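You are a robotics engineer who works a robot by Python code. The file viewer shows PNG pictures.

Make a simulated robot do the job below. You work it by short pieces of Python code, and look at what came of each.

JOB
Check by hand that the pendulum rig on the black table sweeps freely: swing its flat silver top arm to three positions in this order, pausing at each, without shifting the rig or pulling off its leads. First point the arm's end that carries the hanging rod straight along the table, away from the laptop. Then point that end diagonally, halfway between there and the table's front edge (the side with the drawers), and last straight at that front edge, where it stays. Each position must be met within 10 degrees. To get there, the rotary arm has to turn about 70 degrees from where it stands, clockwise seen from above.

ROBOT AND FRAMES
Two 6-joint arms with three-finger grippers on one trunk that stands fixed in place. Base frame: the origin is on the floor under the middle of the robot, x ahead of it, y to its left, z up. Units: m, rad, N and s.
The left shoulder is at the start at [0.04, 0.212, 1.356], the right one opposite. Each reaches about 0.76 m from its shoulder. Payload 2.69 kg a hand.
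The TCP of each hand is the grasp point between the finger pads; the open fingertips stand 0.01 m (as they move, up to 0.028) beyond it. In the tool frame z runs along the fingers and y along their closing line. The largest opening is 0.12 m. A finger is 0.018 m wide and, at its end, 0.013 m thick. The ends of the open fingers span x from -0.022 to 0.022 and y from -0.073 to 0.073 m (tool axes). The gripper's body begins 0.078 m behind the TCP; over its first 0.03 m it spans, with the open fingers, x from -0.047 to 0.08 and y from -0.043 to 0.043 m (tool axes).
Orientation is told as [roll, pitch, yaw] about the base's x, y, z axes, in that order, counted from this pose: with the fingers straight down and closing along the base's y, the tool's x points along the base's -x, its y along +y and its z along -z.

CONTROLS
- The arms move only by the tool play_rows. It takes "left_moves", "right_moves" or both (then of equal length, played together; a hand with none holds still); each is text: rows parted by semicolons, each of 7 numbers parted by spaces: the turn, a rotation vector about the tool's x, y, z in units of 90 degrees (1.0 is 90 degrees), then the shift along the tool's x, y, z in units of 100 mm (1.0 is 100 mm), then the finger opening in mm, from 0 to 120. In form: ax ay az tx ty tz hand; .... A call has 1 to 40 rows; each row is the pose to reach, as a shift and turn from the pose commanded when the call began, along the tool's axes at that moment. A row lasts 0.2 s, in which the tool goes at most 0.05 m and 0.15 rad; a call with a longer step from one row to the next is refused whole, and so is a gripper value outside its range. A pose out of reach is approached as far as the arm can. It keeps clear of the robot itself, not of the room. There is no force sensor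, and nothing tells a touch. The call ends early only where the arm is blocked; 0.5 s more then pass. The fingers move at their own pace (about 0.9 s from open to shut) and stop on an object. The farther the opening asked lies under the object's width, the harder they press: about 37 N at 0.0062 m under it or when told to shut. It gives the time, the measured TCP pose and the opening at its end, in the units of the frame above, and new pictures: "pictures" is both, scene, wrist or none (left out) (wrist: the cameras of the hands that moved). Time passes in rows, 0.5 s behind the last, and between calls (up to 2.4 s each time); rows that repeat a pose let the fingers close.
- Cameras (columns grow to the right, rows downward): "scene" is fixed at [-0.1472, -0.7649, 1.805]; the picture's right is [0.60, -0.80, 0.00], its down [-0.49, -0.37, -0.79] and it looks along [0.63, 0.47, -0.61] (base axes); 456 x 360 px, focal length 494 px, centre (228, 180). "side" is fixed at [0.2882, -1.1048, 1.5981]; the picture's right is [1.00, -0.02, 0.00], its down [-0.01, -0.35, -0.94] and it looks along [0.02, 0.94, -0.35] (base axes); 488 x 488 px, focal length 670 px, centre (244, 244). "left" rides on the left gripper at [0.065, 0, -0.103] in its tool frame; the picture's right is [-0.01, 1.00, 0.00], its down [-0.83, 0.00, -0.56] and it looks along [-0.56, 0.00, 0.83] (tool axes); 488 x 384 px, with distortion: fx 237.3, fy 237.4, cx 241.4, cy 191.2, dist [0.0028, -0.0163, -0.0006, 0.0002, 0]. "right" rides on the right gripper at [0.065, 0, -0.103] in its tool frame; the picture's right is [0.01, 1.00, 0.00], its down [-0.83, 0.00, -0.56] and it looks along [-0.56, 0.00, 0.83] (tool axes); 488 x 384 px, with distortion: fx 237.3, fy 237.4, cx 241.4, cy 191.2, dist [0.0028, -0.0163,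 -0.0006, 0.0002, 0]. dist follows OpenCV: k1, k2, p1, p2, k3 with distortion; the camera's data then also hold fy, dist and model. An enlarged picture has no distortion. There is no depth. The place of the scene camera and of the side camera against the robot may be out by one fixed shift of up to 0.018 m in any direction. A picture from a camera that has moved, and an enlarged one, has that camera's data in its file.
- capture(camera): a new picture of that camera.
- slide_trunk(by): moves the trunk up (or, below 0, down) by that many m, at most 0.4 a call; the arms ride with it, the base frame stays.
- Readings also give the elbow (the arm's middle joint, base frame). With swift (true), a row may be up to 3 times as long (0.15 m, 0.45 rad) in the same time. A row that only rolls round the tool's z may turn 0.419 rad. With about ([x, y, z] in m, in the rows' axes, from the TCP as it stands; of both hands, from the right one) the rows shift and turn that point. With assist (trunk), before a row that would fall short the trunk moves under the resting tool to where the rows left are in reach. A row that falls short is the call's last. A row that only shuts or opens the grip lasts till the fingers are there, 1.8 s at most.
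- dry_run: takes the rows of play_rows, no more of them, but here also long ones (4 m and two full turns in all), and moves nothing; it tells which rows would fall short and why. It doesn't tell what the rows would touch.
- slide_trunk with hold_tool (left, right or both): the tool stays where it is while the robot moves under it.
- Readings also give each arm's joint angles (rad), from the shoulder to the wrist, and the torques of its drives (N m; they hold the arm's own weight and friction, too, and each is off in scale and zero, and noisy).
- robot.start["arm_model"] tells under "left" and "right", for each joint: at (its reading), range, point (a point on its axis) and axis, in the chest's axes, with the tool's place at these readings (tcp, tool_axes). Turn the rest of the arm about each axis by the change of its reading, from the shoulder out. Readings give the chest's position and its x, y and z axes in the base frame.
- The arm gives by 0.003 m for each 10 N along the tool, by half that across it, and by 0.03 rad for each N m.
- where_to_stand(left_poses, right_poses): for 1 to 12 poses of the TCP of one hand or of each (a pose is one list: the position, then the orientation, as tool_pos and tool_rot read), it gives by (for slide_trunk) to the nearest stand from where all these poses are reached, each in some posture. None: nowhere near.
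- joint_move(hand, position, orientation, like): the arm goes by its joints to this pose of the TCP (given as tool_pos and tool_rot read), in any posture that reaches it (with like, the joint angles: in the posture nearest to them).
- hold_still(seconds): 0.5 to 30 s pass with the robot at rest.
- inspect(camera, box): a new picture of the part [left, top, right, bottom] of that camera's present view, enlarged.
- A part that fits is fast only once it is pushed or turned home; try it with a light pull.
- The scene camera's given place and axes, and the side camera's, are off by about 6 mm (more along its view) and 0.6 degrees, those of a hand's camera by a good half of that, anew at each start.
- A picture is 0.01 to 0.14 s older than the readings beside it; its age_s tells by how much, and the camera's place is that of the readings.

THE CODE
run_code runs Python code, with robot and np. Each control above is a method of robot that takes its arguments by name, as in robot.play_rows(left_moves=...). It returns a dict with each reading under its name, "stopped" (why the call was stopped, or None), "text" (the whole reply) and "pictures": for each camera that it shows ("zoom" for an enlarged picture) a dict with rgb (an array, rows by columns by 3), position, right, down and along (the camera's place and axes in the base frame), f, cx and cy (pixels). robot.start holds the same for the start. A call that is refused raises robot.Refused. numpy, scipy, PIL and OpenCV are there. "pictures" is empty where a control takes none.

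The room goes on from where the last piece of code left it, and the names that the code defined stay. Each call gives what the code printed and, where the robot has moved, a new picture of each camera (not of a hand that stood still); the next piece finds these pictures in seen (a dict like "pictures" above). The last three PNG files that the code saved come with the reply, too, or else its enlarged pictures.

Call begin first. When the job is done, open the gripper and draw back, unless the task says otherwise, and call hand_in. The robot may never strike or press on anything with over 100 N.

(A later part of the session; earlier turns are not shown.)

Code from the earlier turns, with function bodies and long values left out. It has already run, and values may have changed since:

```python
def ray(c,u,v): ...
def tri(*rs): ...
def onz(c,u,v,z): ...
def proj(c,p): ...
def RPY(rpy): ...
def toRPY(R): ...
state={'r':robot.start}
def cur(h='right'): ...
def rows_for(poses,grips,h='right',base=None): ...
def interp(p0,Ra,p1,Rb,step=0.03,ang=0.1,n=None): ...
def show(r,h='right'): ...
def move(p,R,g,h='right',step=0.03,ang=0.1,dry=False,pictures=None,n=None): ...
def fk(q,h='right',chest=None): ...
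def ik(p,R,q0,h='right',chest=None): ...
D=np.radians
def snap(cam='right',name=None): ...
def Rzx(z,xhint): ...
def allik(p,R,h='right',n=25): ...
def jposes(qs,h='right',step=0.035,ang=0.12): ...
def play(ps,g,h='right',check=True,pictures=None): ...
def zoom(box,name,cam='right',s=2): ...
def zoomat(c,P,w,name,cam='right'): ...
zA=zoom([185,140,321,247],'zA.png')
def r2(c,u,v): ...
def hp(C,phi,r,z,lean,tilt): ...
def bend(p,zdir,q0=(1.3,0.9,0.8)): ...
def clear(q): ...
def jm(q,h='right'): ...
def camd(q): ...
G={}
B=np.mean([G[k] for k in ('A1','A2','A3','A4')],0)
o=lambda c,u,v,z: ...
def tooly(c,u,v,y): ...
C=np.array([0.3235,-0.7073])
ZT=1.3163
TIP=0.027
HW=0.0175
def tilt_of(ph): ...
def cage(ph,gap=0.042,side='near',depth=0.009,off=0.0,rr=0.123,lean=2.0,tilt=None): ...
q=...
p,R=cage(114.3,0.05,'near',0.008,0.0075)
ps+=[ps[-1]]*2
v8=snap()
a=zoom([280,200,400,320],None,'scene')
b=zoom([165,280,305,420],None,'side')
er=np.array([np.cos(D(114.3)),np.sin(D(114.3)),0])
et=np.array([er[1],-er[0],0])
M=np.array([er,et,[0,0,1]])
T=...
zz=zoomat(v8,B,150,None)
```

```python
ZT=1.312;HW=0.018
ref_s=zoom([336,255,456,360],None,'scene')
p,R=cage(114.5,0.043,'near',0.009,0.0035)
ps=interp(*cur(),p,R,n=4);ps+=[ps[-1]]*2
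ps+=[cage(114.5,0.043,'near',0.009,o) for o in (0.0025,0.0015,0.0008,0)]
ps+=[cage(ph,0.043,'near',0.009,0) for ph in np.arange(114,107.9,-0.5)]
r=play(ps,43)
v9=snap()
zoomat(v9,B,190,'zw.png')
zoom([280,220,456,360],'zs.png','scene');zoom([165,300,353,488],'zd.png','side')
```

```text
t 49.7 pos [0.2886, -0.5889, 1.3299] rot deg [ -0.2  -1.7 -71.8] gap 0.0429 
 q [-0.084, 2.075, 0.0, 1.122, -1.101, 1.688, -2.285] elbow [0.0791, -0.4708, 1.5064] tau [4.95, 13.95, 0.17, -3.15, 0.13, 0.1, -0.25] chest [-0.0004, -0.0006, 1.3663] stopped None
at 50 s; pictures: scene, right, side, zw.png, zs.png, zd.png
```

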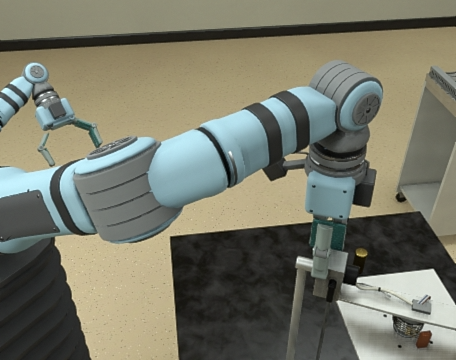

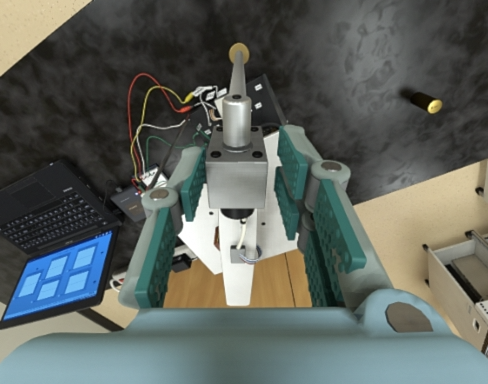

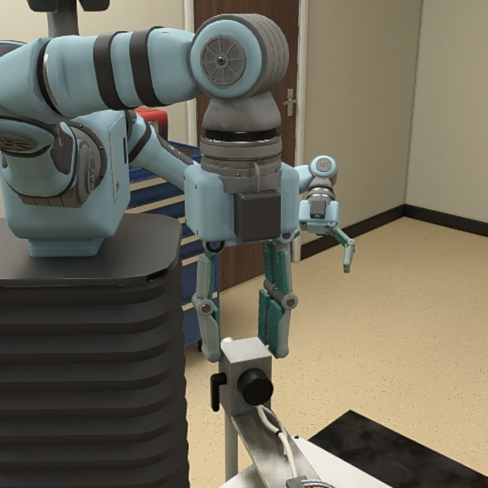

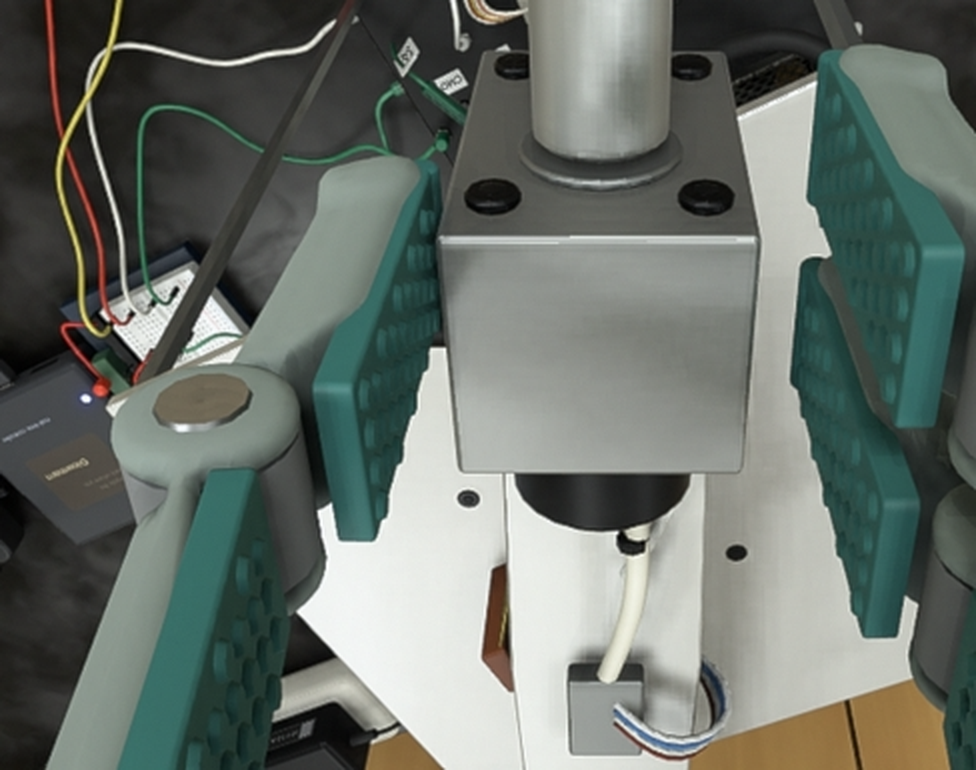

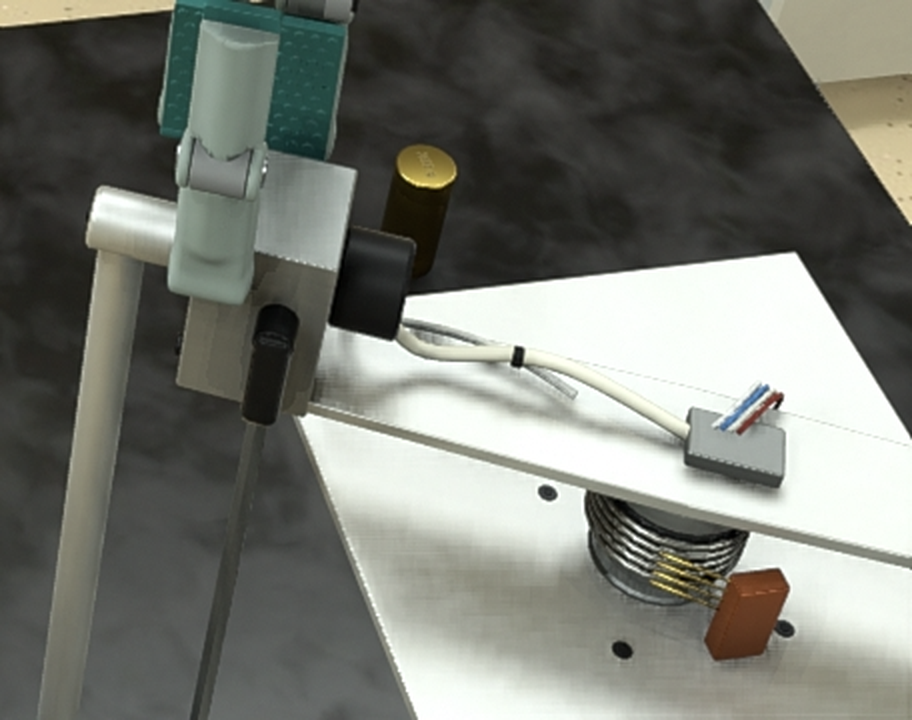

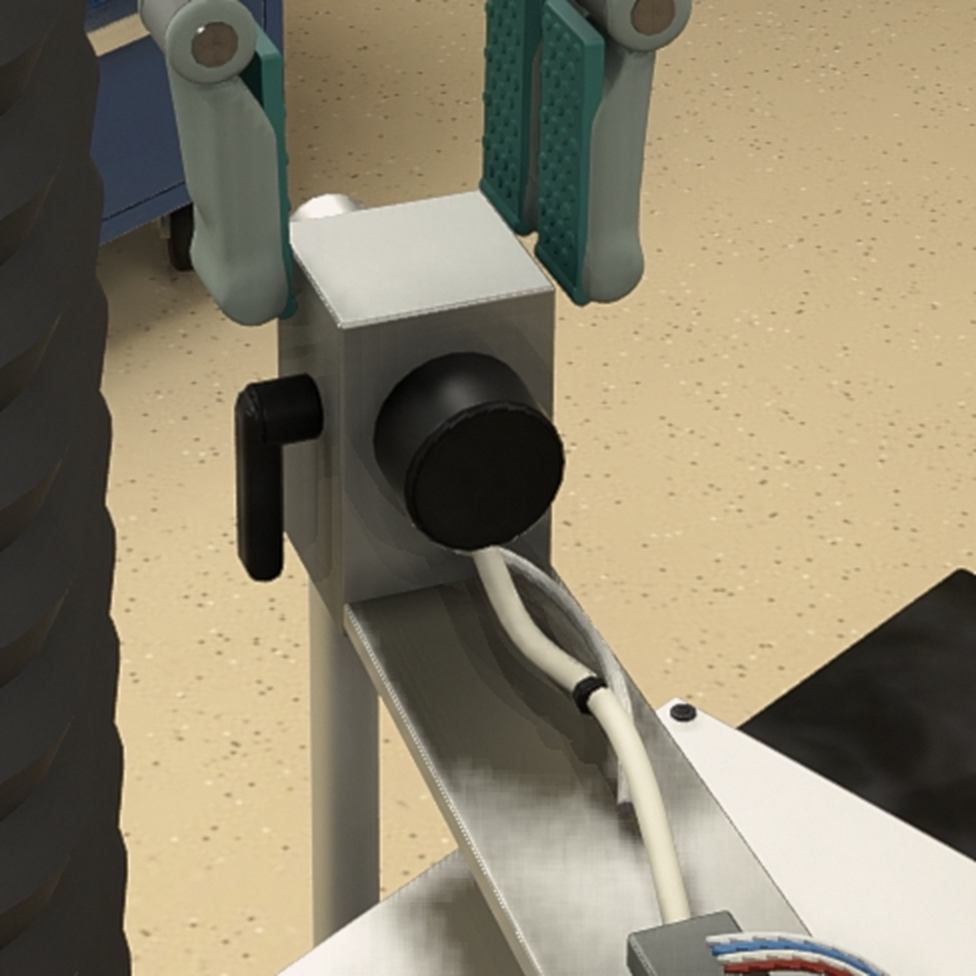

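```python
ps=[cage(ph,0.043,'near',0.009,0) for ph in np.linspace(107.5,70,39)]
r=play(ps,43)
def look(ph):
    c=snap()
    Bp=np.array([C[0]+0.09*np.cos(D(ph)),C[1]+0.09*np.sin(D(ph)),1.30])
    u,v=proj(c,Bp)
    zw=zoom([u-150,v-118,u+150,v+118],'zw.png')
    return c,zw,zoom([280,200,456,360],'zs.png','scene'),zoom([215,280,423,488],'zd.png','side')
L70=look(70)
```

```text
t 58.0 pos [0.3662, -0.5894, 1.3322] rot deg [   6.6   -1.9 -110.2] gap 0.0429 
 q [-0.464, 2.267, 0.0, 0.859, -0.771, 1.487, -1.747] elbow [0.1481, -0.4359, 1.5247] tau [7.42, 12.07, -0.02, -4.29, 0.1, -0.02, -0.23] chest [-0.0004, -0.0006, 1.3663] stopped None
at 58 s; pictures: scene, right, side, zw.png, zs.png, zd.png
```

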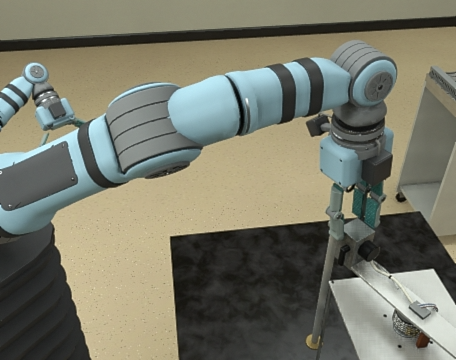

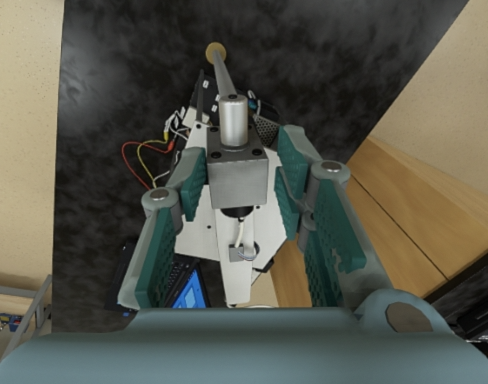

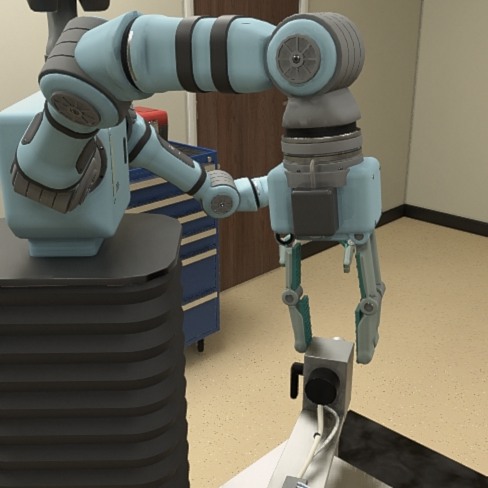

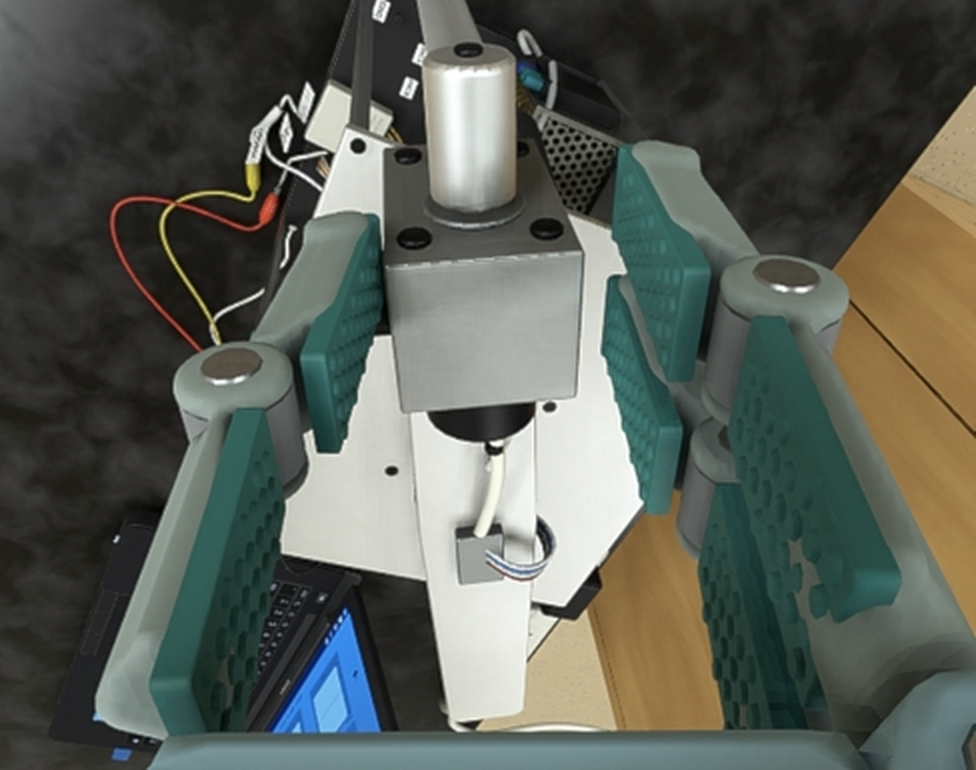

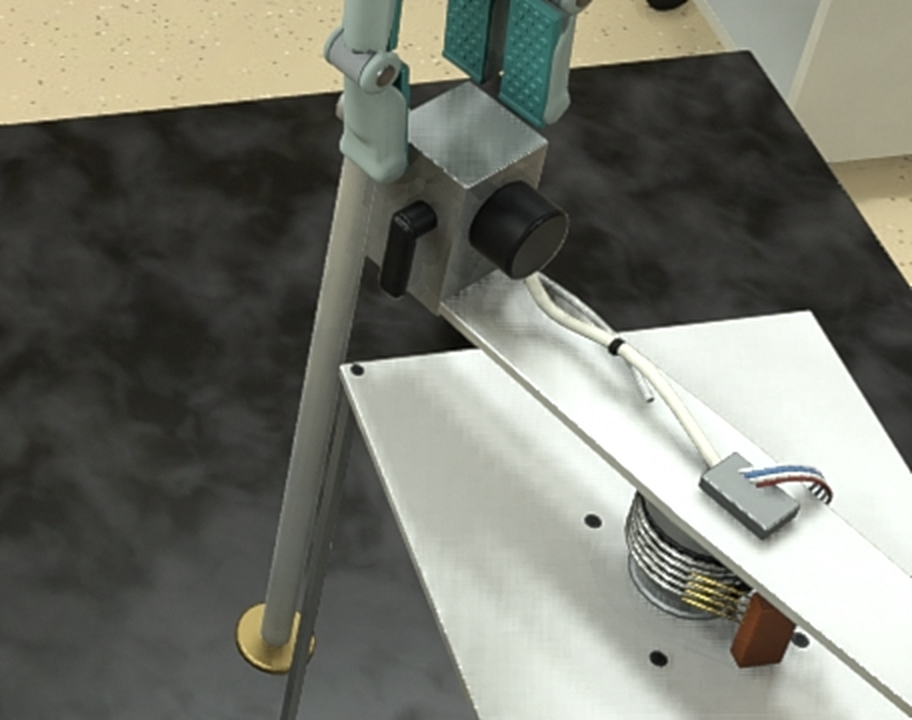

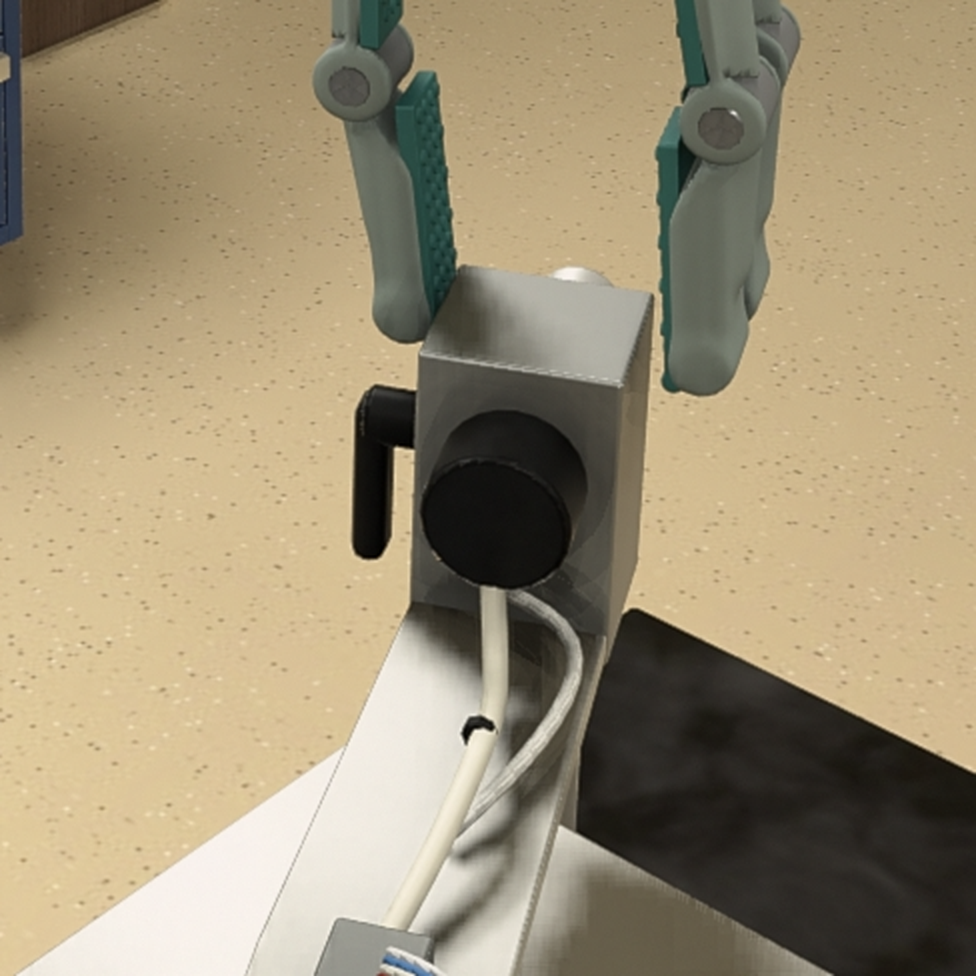

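```python
ps=[cage(ph,0.043,'near',0.009,0) for ph in list(np.linspace(69.5,47,26))+[46.4,45.9,45.5,45.3,45.2]]
r=play(ps,43)
r=robot.hold_still(seconds=4);state['r']=r
L45=look(45)
```

```text
t 64.8 pos [0.4077, -0.6162, 1.3339] rot deg [  14.8   -2.1 -134.6] gap 0.0429 
 q [-0.67, 2.342, 0.0, 0.646, -0.677, 1.384, -1.403] elbow [0.1892, -0.4223, 1.5122] tau [8.81, 10.87, -0.39, -4.97, 0.02, -0.28, -0.25] chest [-0.0004, -0.0005, 1.3663] stopped None
at 69 s; pictures: scene, right, side, zw.png, zs.png, zd.png
```

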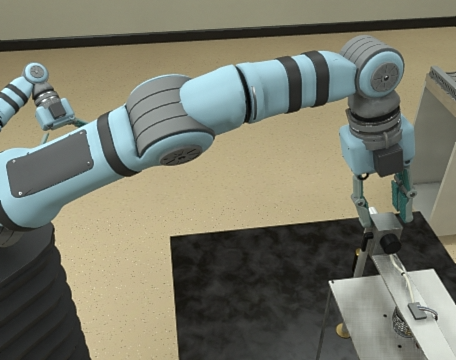

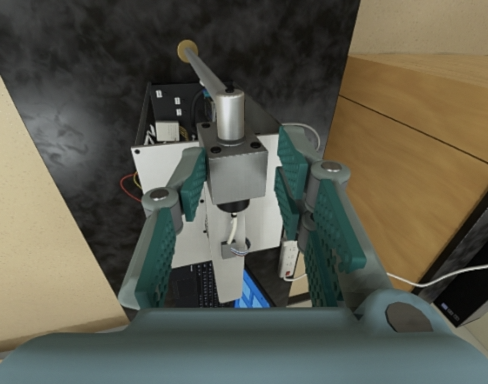

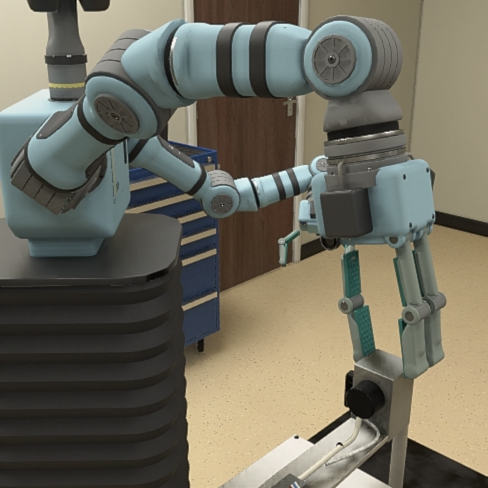

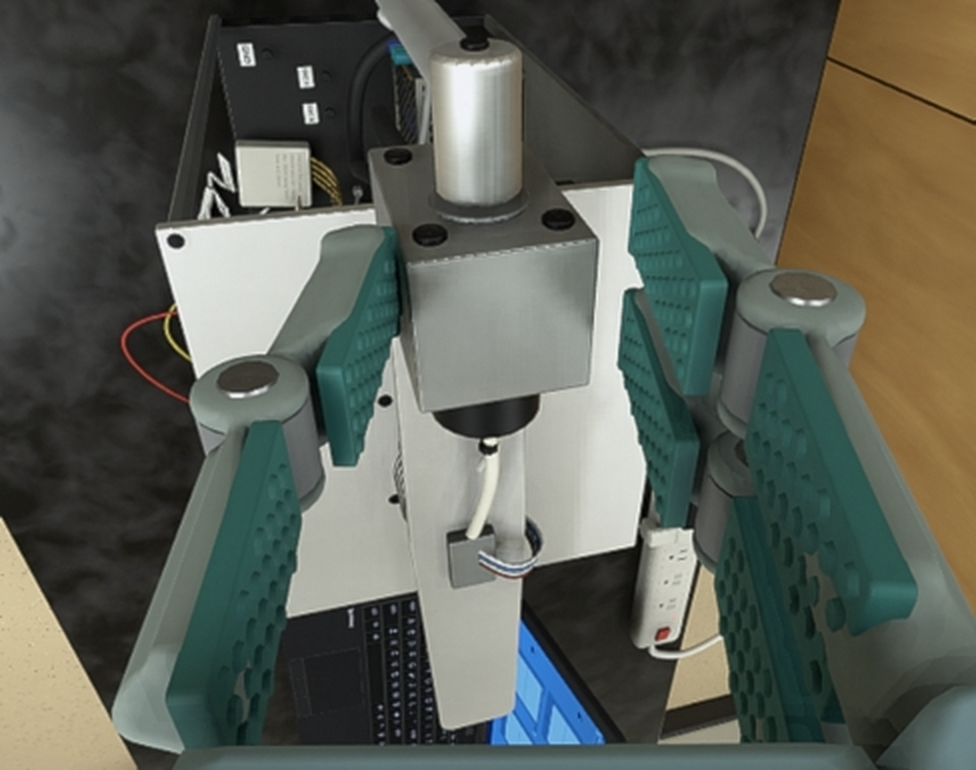

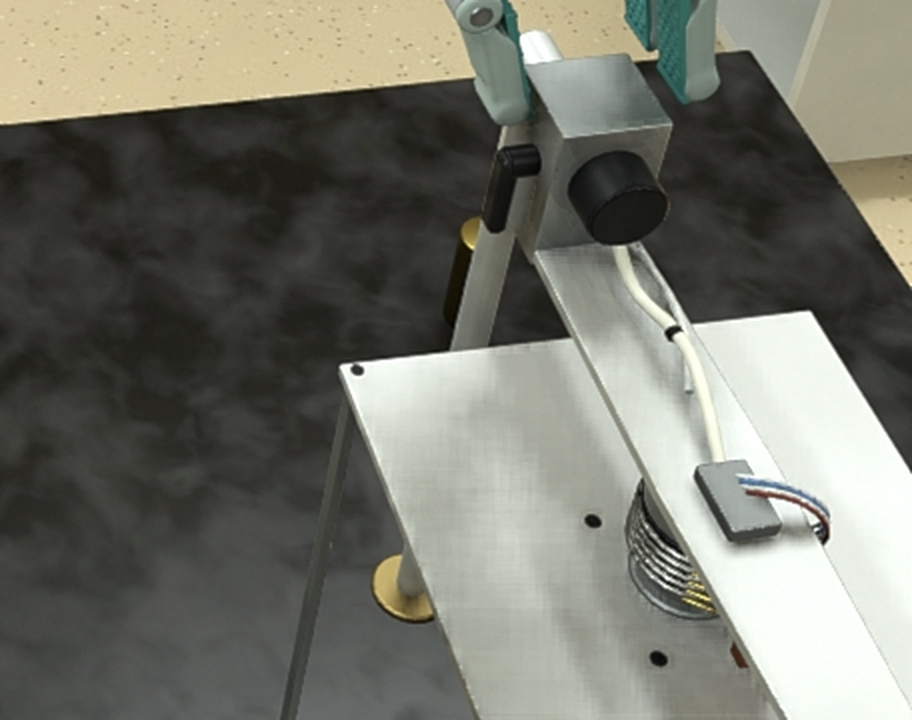

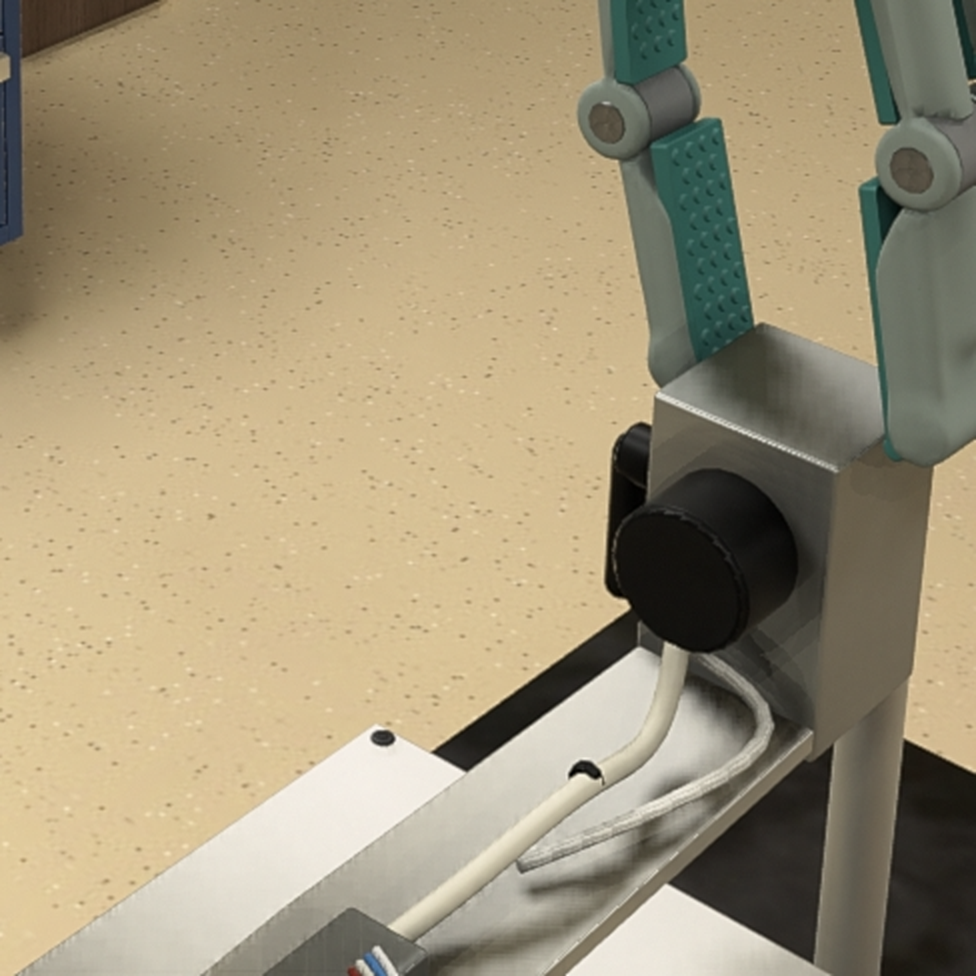

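```python
def ang(c,a,b,z=1.26):
    A,Bq=o(c,*a,z),o(c,*b,z);return round(float(np.degrees(np.arctan2(*(Bq-A)[1::-1]))),1)
c,zw,zs_,zd_=L45
print('scene arm',ang(zs_,(779,719),(536,252)),'wrist arm',ang(zw,(440,722),(412,470)),ang(zw,(514,708),(526,470)),'table edge in wrist view',ang(c,(230,690),(0,160),0.9),ang(c,(662,340),(718,0),0.9))
p1,R1=cage(45.2,0.043,'near',0.009,0)
pa,Ra=cage(45.2,0.066,'far',-0.001,0.009)
pb,Rb=cage(45.2,0.066,'far',0.010,0.006)
print(cur()[0],pa,pb)
r=play([cur()],66)
ps=interp(*cur(),pa,Ra,n=3)+interp(pa,Ra,pb,Rb,n=4)+[(pb,Rb)]
r=play(ps,66)
r=robot.hold_still(seconds=2);state['r']=r
L=look(45)
```

```text
scene arm 45.2 wrist arm 46.5 44.6 table edge in wrist view 40.3 51.1
[ 0.4079 -0.6164  1.3336] [ 0.4022 -0.6112  1.3306] [ 0.402  -0.611   1.3196]
t 69.4 pos [0.4091, -0.6173, 1.3335] rot deg [  14.8   -2.1 -134.6] gap 0.0662 
 q [-0.675, 2.342, 0.0, 0.639, -0.674, 1.384, -1.407] elbow [0.191, -0.4225, 1.5094] tau [9.26, 10.53, 0.11, -4.54, 0.01, -0.23, -0.14] chest [-0.0004, -0.0005, 1.3663] stopped None
t 71.2 pos [0.4014, -0.6104, 1.3202] rot deg [  15.    -2.2 -135. ] gap 0.0662 
 q [-0.564, 2.3, 0.0, 0.841, -0.791, 1.307, -1.293] elbow [0.1679, -0.4311, 1.5205] tau [8.5, 11.43, 0.32, -4.81, -0.07, -0.31, -0.21] chest [-0.0004, -0.0005, 1.3663] stopped None
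at 73 s; pictures: scene, right, side, zw.png, zs.png, zd.png
```

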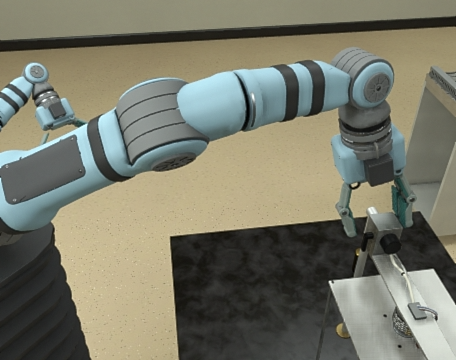

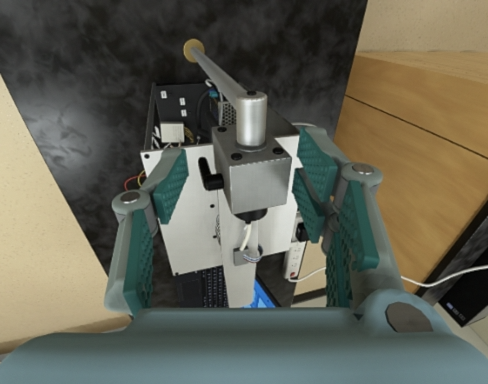

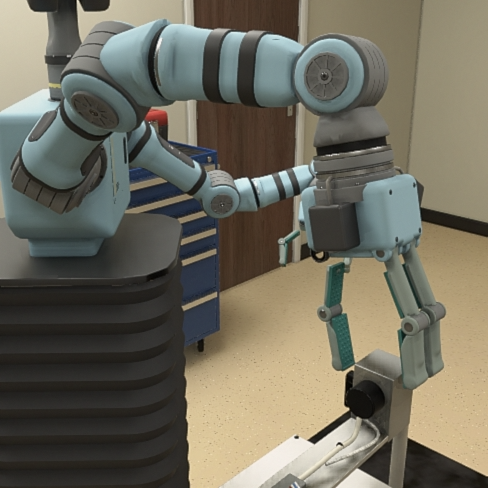

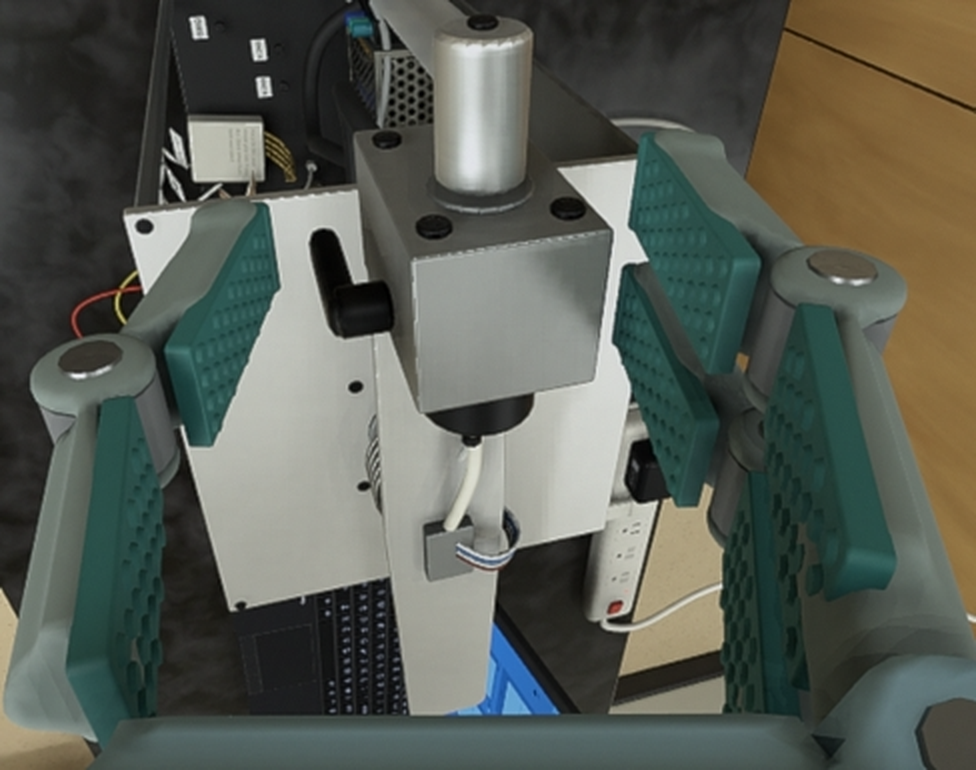

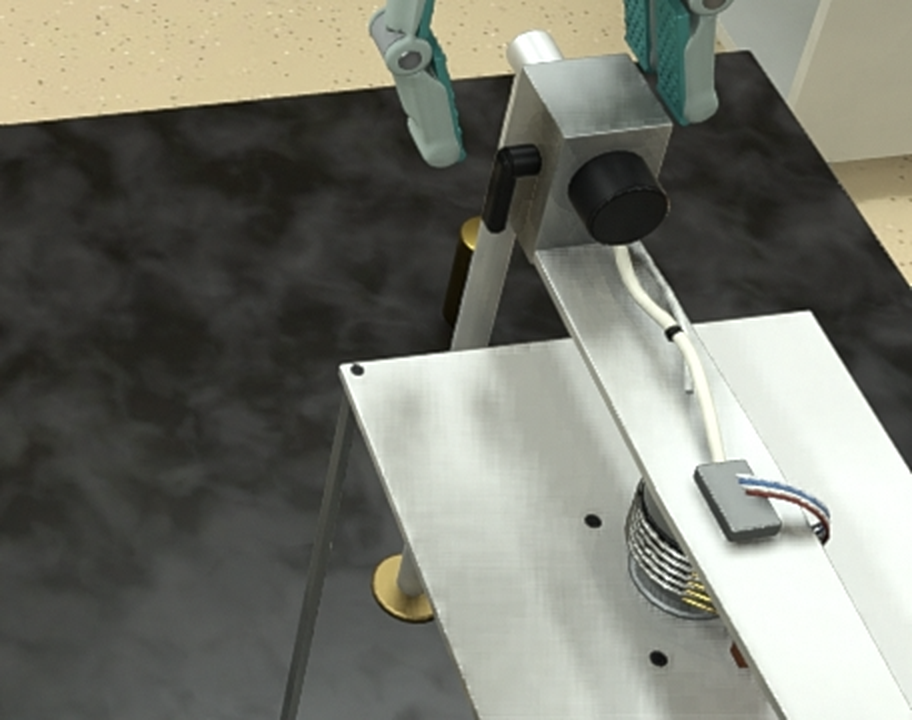

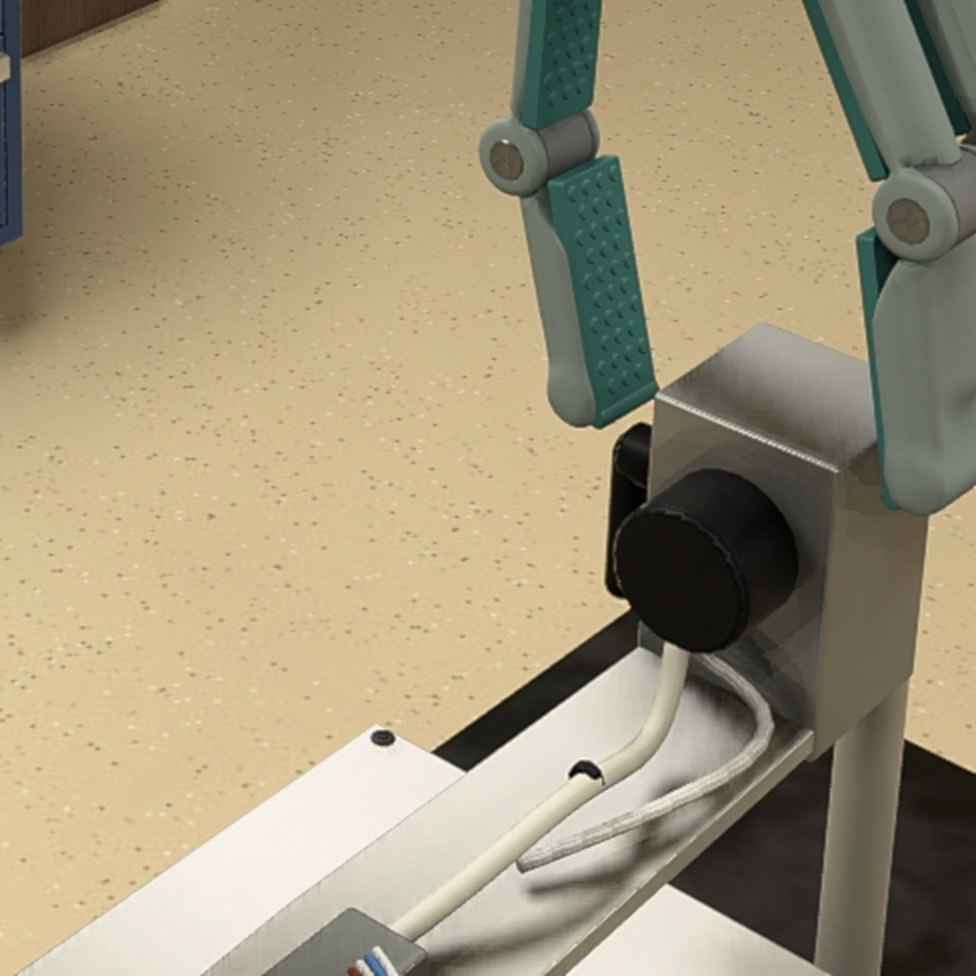

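```python
ps=[cage(45.2,0.066,'far',0.010,o_) for o_ in (0.0045,0.003,0.0018,0.0008,0)]
ps+=[cage(ph,0.066,'far',0.010,0) for ph in [45.7,46.4]+list(np.linspace(47.3,88,41))+[88.8,89.4,89.8,90]]
play(ps[:26],66)
r=play(ps[26:],66)
r=robot.hold_still(seconds=4);state['r']=r
L90=look(90)
```

```text
t 78.7 pos [0.3604, -0.5874, 1.3236] rot deg [   7.8   -1.9 -114.3] gap 0.0662 
 q [-0.37, 2.218, 0.0, 0.988, -0.867, 1.442, -1.602] elbow [0.1303, -0.4452, 1.5214] tau [6.95, 13.24, -0.14, -3.59, 0.06, -0.17, -0.29] chest [-0.0003, -0.0005, 1.3663] stopped None
t 84.4 pos [0.3077, -0.5834, 1.3299] rot deg [  0.3  -2.1 -90.2] gap 0.0662 
 q [-0.197, 2.14, 0.0, 1.077, -1.009, 1.628, -1.983] elbow [0.0979, -0.4571, 1.5169] tau [4.95, 14.36, 0.36, -3.04, 0.11, -0.01, -0.28] chest [-0.0004, -0.0005, 1.3663] stopped None
at 88 s; pictures: scene, right, side, zw.png, zs.png, zd.png
```

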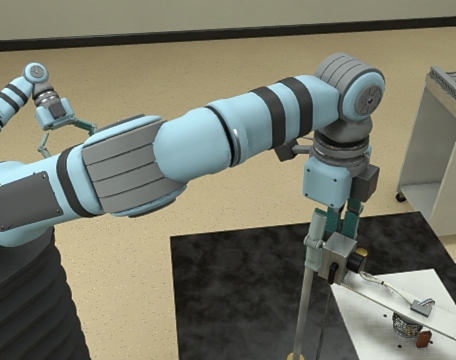

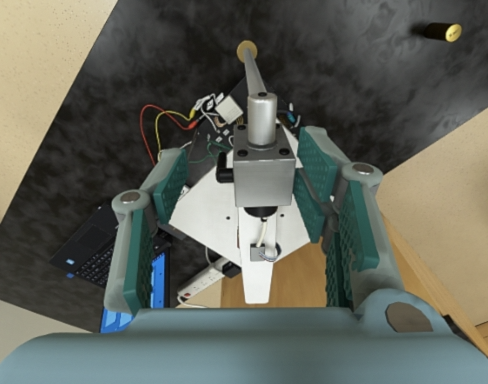

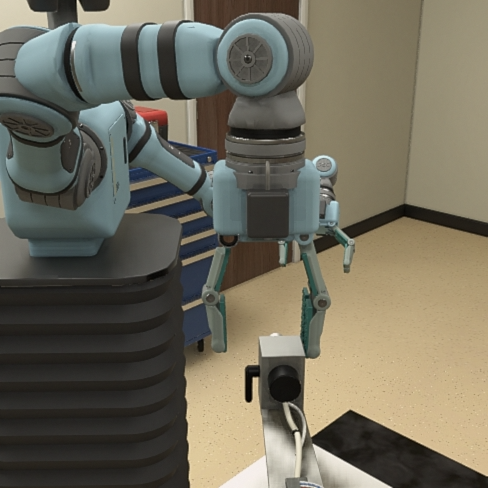

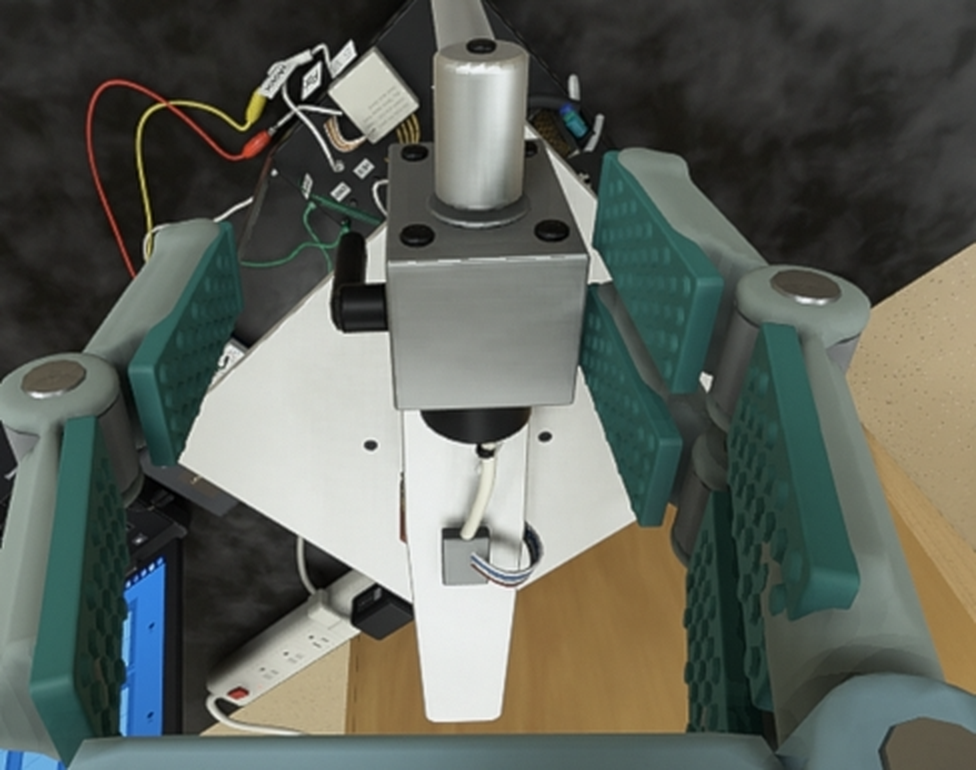

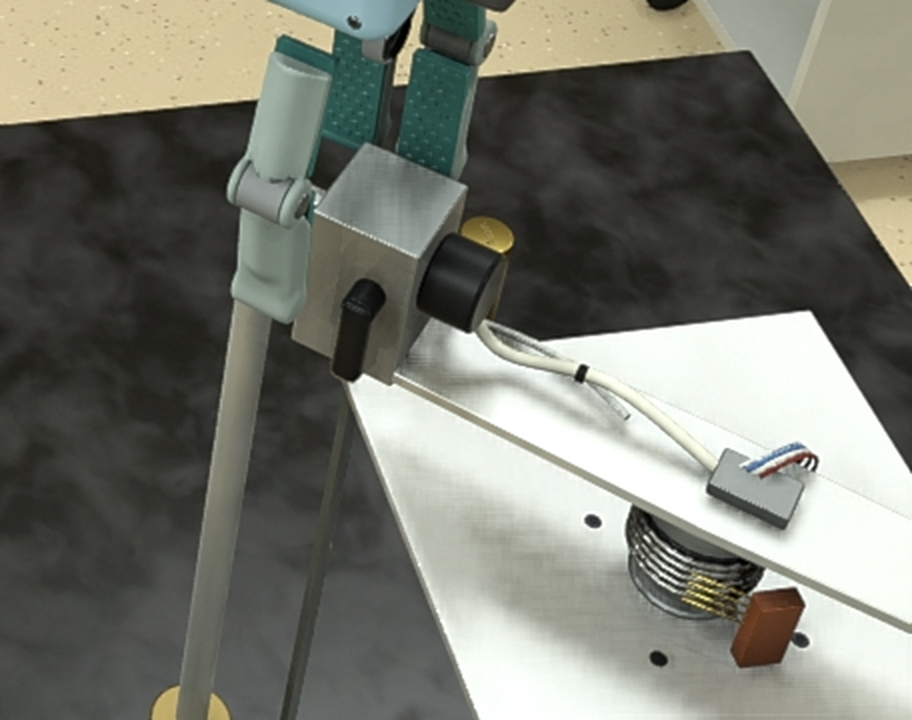

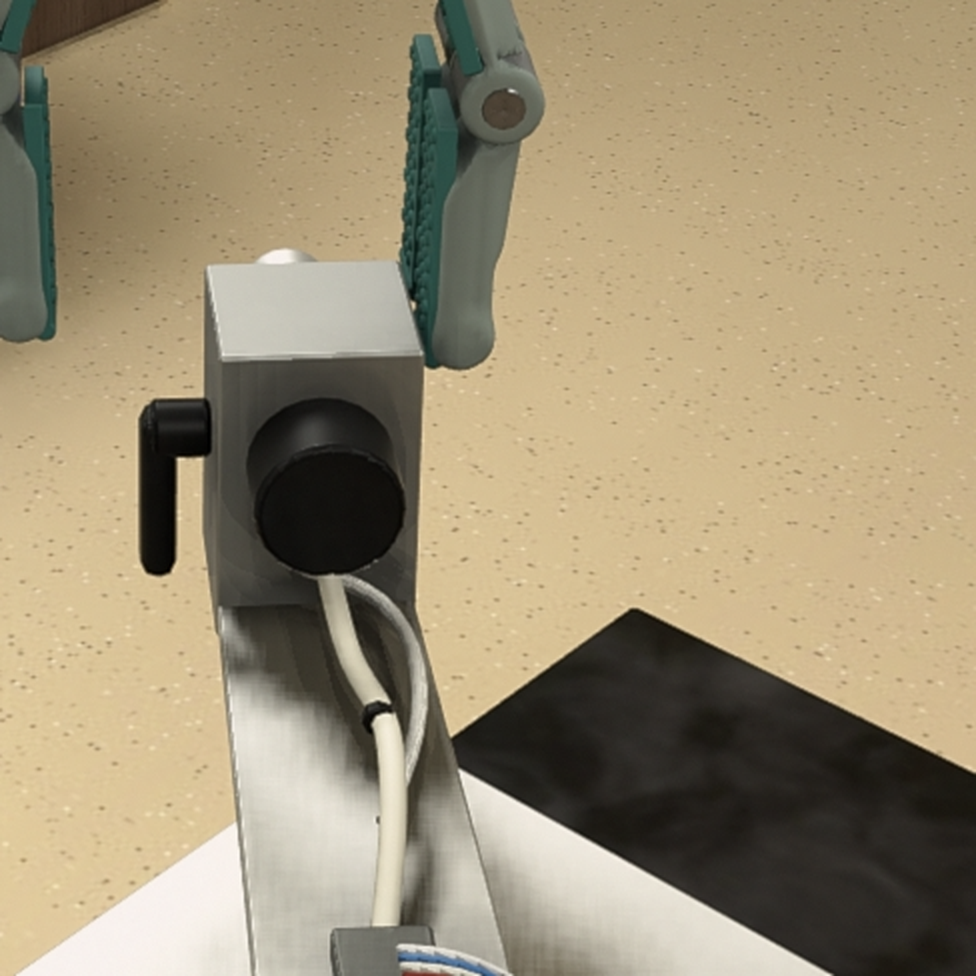

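```python
c,zw,zs_,zd_=L90
a90=ang(zs_,(911,623),(396,373))
print('scene arm',a90,'wrist arm',ang(zw,(424,714),(404,450)),ang(zw,(502,712),(527,450)))
assert abs(a90-90)<5
play([cage(90,0.066,'far',0.010,0.003),cage(90,0.066,'far',0.013,0.003)],66)
r=robot.hold_still(seconds=2);state['r']=r
ps=[cage(90,0.066,'far',0.013,o_) for o_ in (0.0018,0.0008,0)]
ps+=[cage(ph,0.066,'far',0.013,0) for ph in [90.5,91.2]+list(np.linspace(92.1,133,42))+[133.8,134.4,134.8,135]]
r=play(ps[:25],66)
if r is not None: r=play(ps[25:],66)
r=robot.hold_still(seconds=2);state['r']=r
c=snap();u,v=proj(c,[C[0]-0.064,C[1]+0.064,1.30])
zw=zoom([u-150,v-118,u+150,v+118],'zw.png');zs_=zoom([270,214,456,360],'zs.png','scene');zd_=zoom([130,280,338,488],'zd.png','side')
```

```text
scene arm 91.4 wrist arm 92.8 90.9
t 89.2 pos [0.3121, -0.5833, 1.3265] rot deg [ -0.2  -2.1 -89.8] gap 0.0662 
 q [-0.237, 2.152, 0.0, 1.058, -0.984, 1.618, -1.998] elbow [0.1055, -0.4547, 1.5183] tau [7.08, 13.2, 0.31, -3.2, 0.08, 0.08, -0.13] chest [-0.0005, -0.0005, 1.3663] stopped None
t 96.6 pos [0.2635, -0.5972, 1.326] rot deg [  0.3  -1.8 -69.2] gap 0.0662 
 q [0.119, 1.953, 0.0, 1.192, -1.276, 1.794, -2.304] elbow [0.056, -0.4845, 1.4786] tau [3.86, 14.71, -0.01, -1.39, 0.15, 0.01, -0.3] chest [-0.0005, -0.0005, 1.3663] stopped None
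t 102.1 pos [0.2261, -0.6292, 1.3256] rot deg [ -0.1  -1.9 -44.6] gap 0.0662 
 q [0.319, 1.84, 0.0, 1.096, -1.496, 1.944, -2.866] elbow [0.0428, -0.4942, 1.4518] tau [3.02, 15.66, -0.17, -0.83, 0.04, -0.13, -0.2] chest [-0.0005, -0.0004, 1.3663] stopped None
at 104 s; pictures: scene, right, side, zw.png, zs.png, zd.png
```

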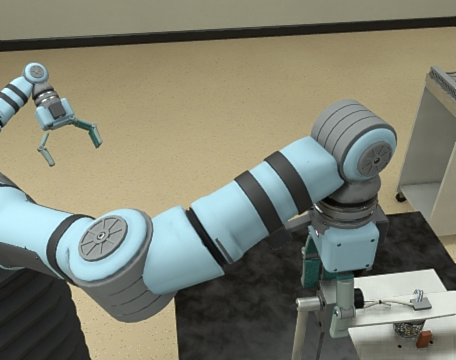

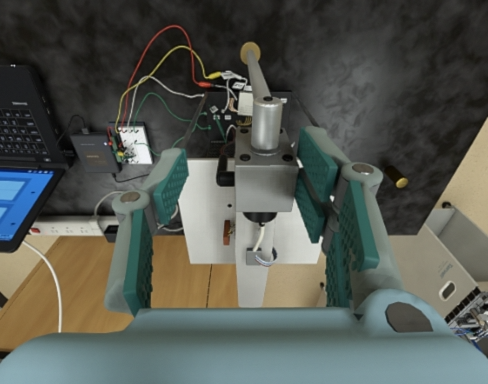

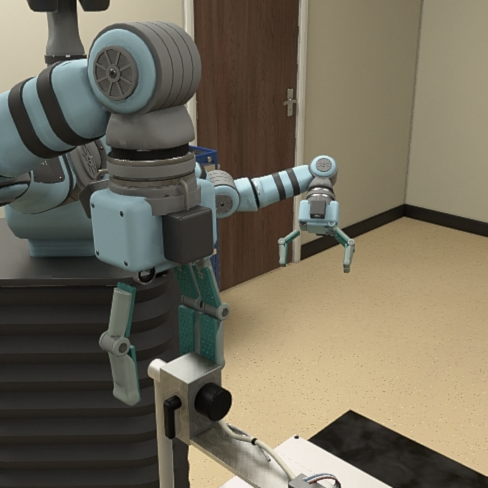

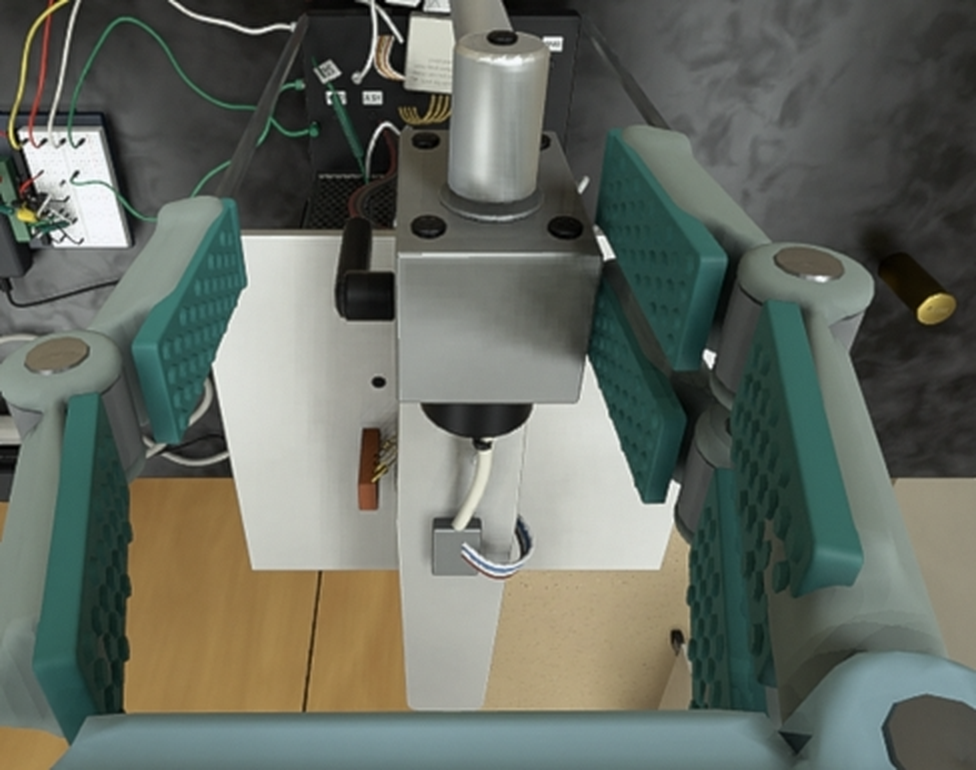

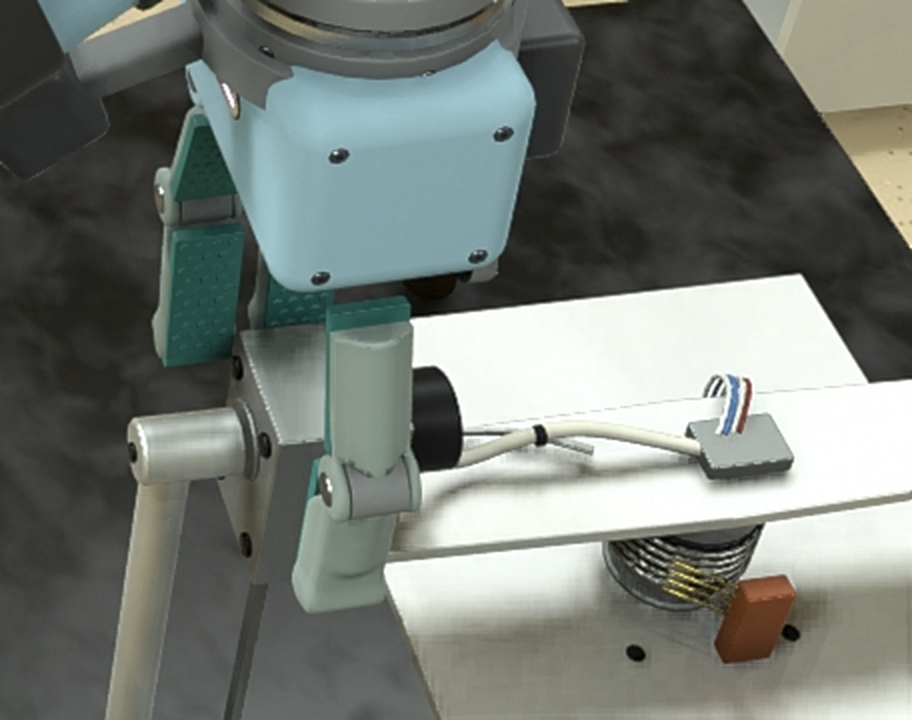

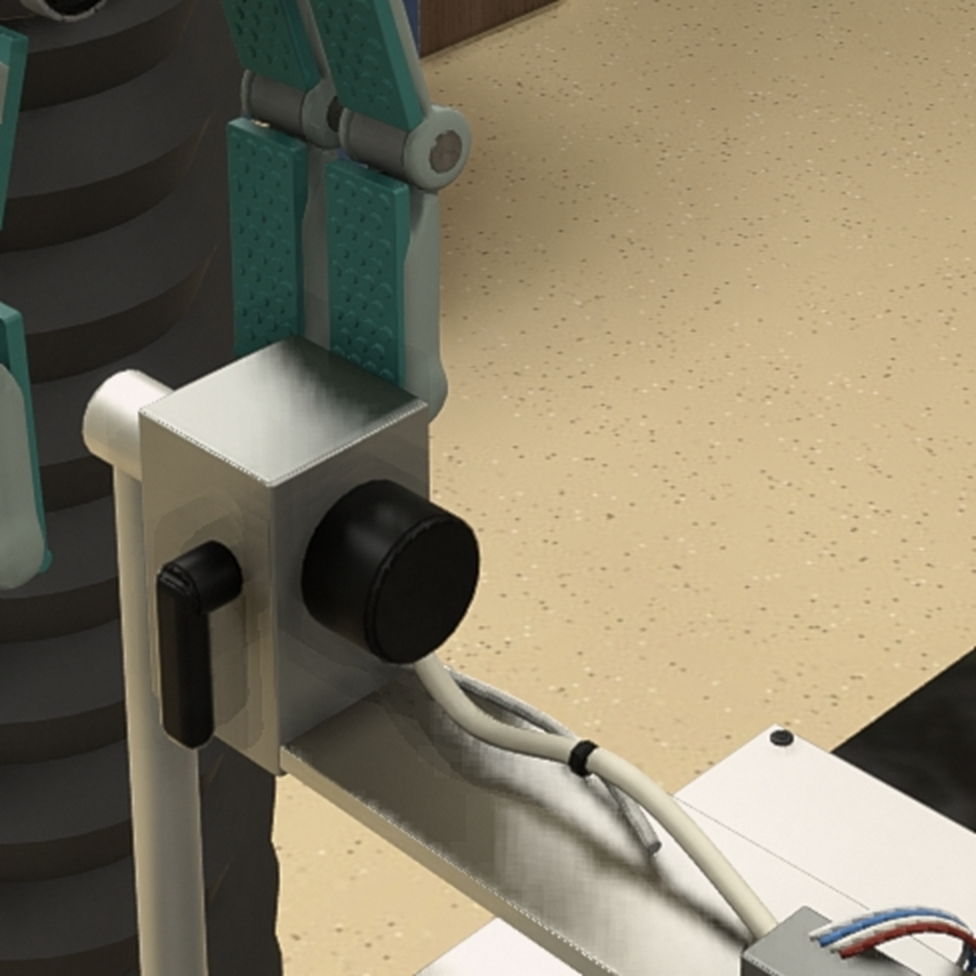

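```python
print('scene arm',ang(zs_,(911,493),(390,553)),'wrist arm',ang(zw,(406,700),(398,450)),ang(zw,(486,700),(522,450)))
pa,Ra=cage(135,0.066,'far',0.013,0.009)
pb,Rb=cage(135,0.066,'far',-0.03,0.011)
pc,Rc=hp(C,D(120),0.135,1.43,D(8),0)
for p,R in ((pa,Ra),(pb,Rb),(pc,Rc)): print(ik(p,R,state['r']['right_joint angles']))
ps=interp(*cur(),pa,Ra,n=3)+[(pa,Ra)]+interp(pa,Ra,pb,Rb,step=0.008)
r=play(ps,66)
if r is not None and r['right_tool_pos'][2]>1.36:
    r=play(interp(*cur(),pc,Rc,step=0.015,ang=0.05),120)
```

```text
scene arm 134.1 wrist arm 136.0 134.1
(array([ 0.2803,  1.8607,  0.    ,  1.1121, -1.4486,  1.9162, -2.8344]), np.float64(5.223808590330428e-13))
(array([ 0.081 ,  2.0435,  0.    ,  0.9507, -1.2299,  1.8725, -2.9384]), np.float64(9.295749752387956e-08))
(array([ 0.0464,  2.23  ,  0.    ,  1.0051, -1.0922,  1.8284, -2.5917]), np.float64(1.4769859502224048e-08))
t 106.5 pos [0.2324, -0.6229, 1.3707] rot deg [ -0.2  -1.9 -44.7] gap 0.0662 
 q [0.089, 2.042, 0.0, 0.956, -1.237, 1.878, -2.939] elbow [0.0553, -0.4723, 1.5025] tau [3.8, 14.38, -0.45, -1.49, 0.05, 0.12, -0.2] chest [-0.0004, -0.0003, 1.3663] stopped None
t 108.3 pos [0.2572, -0.5904, 1.4284] rot deg [  0.3  -8.1 -60.5] gap 0.12 
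 q [0.061, 2.22, 0.0, 1.023, -1.101, 1.826, -2.574] elbow [0.0561, -0.443, 1.5461] tau [4.6, 12.78, 0.09, -2.31, 0.11, -0.01, -0.24] chest [-0.0006, -0.0007, 1.3663] stopped None
at 108 s; pictures: scene, right, side
```

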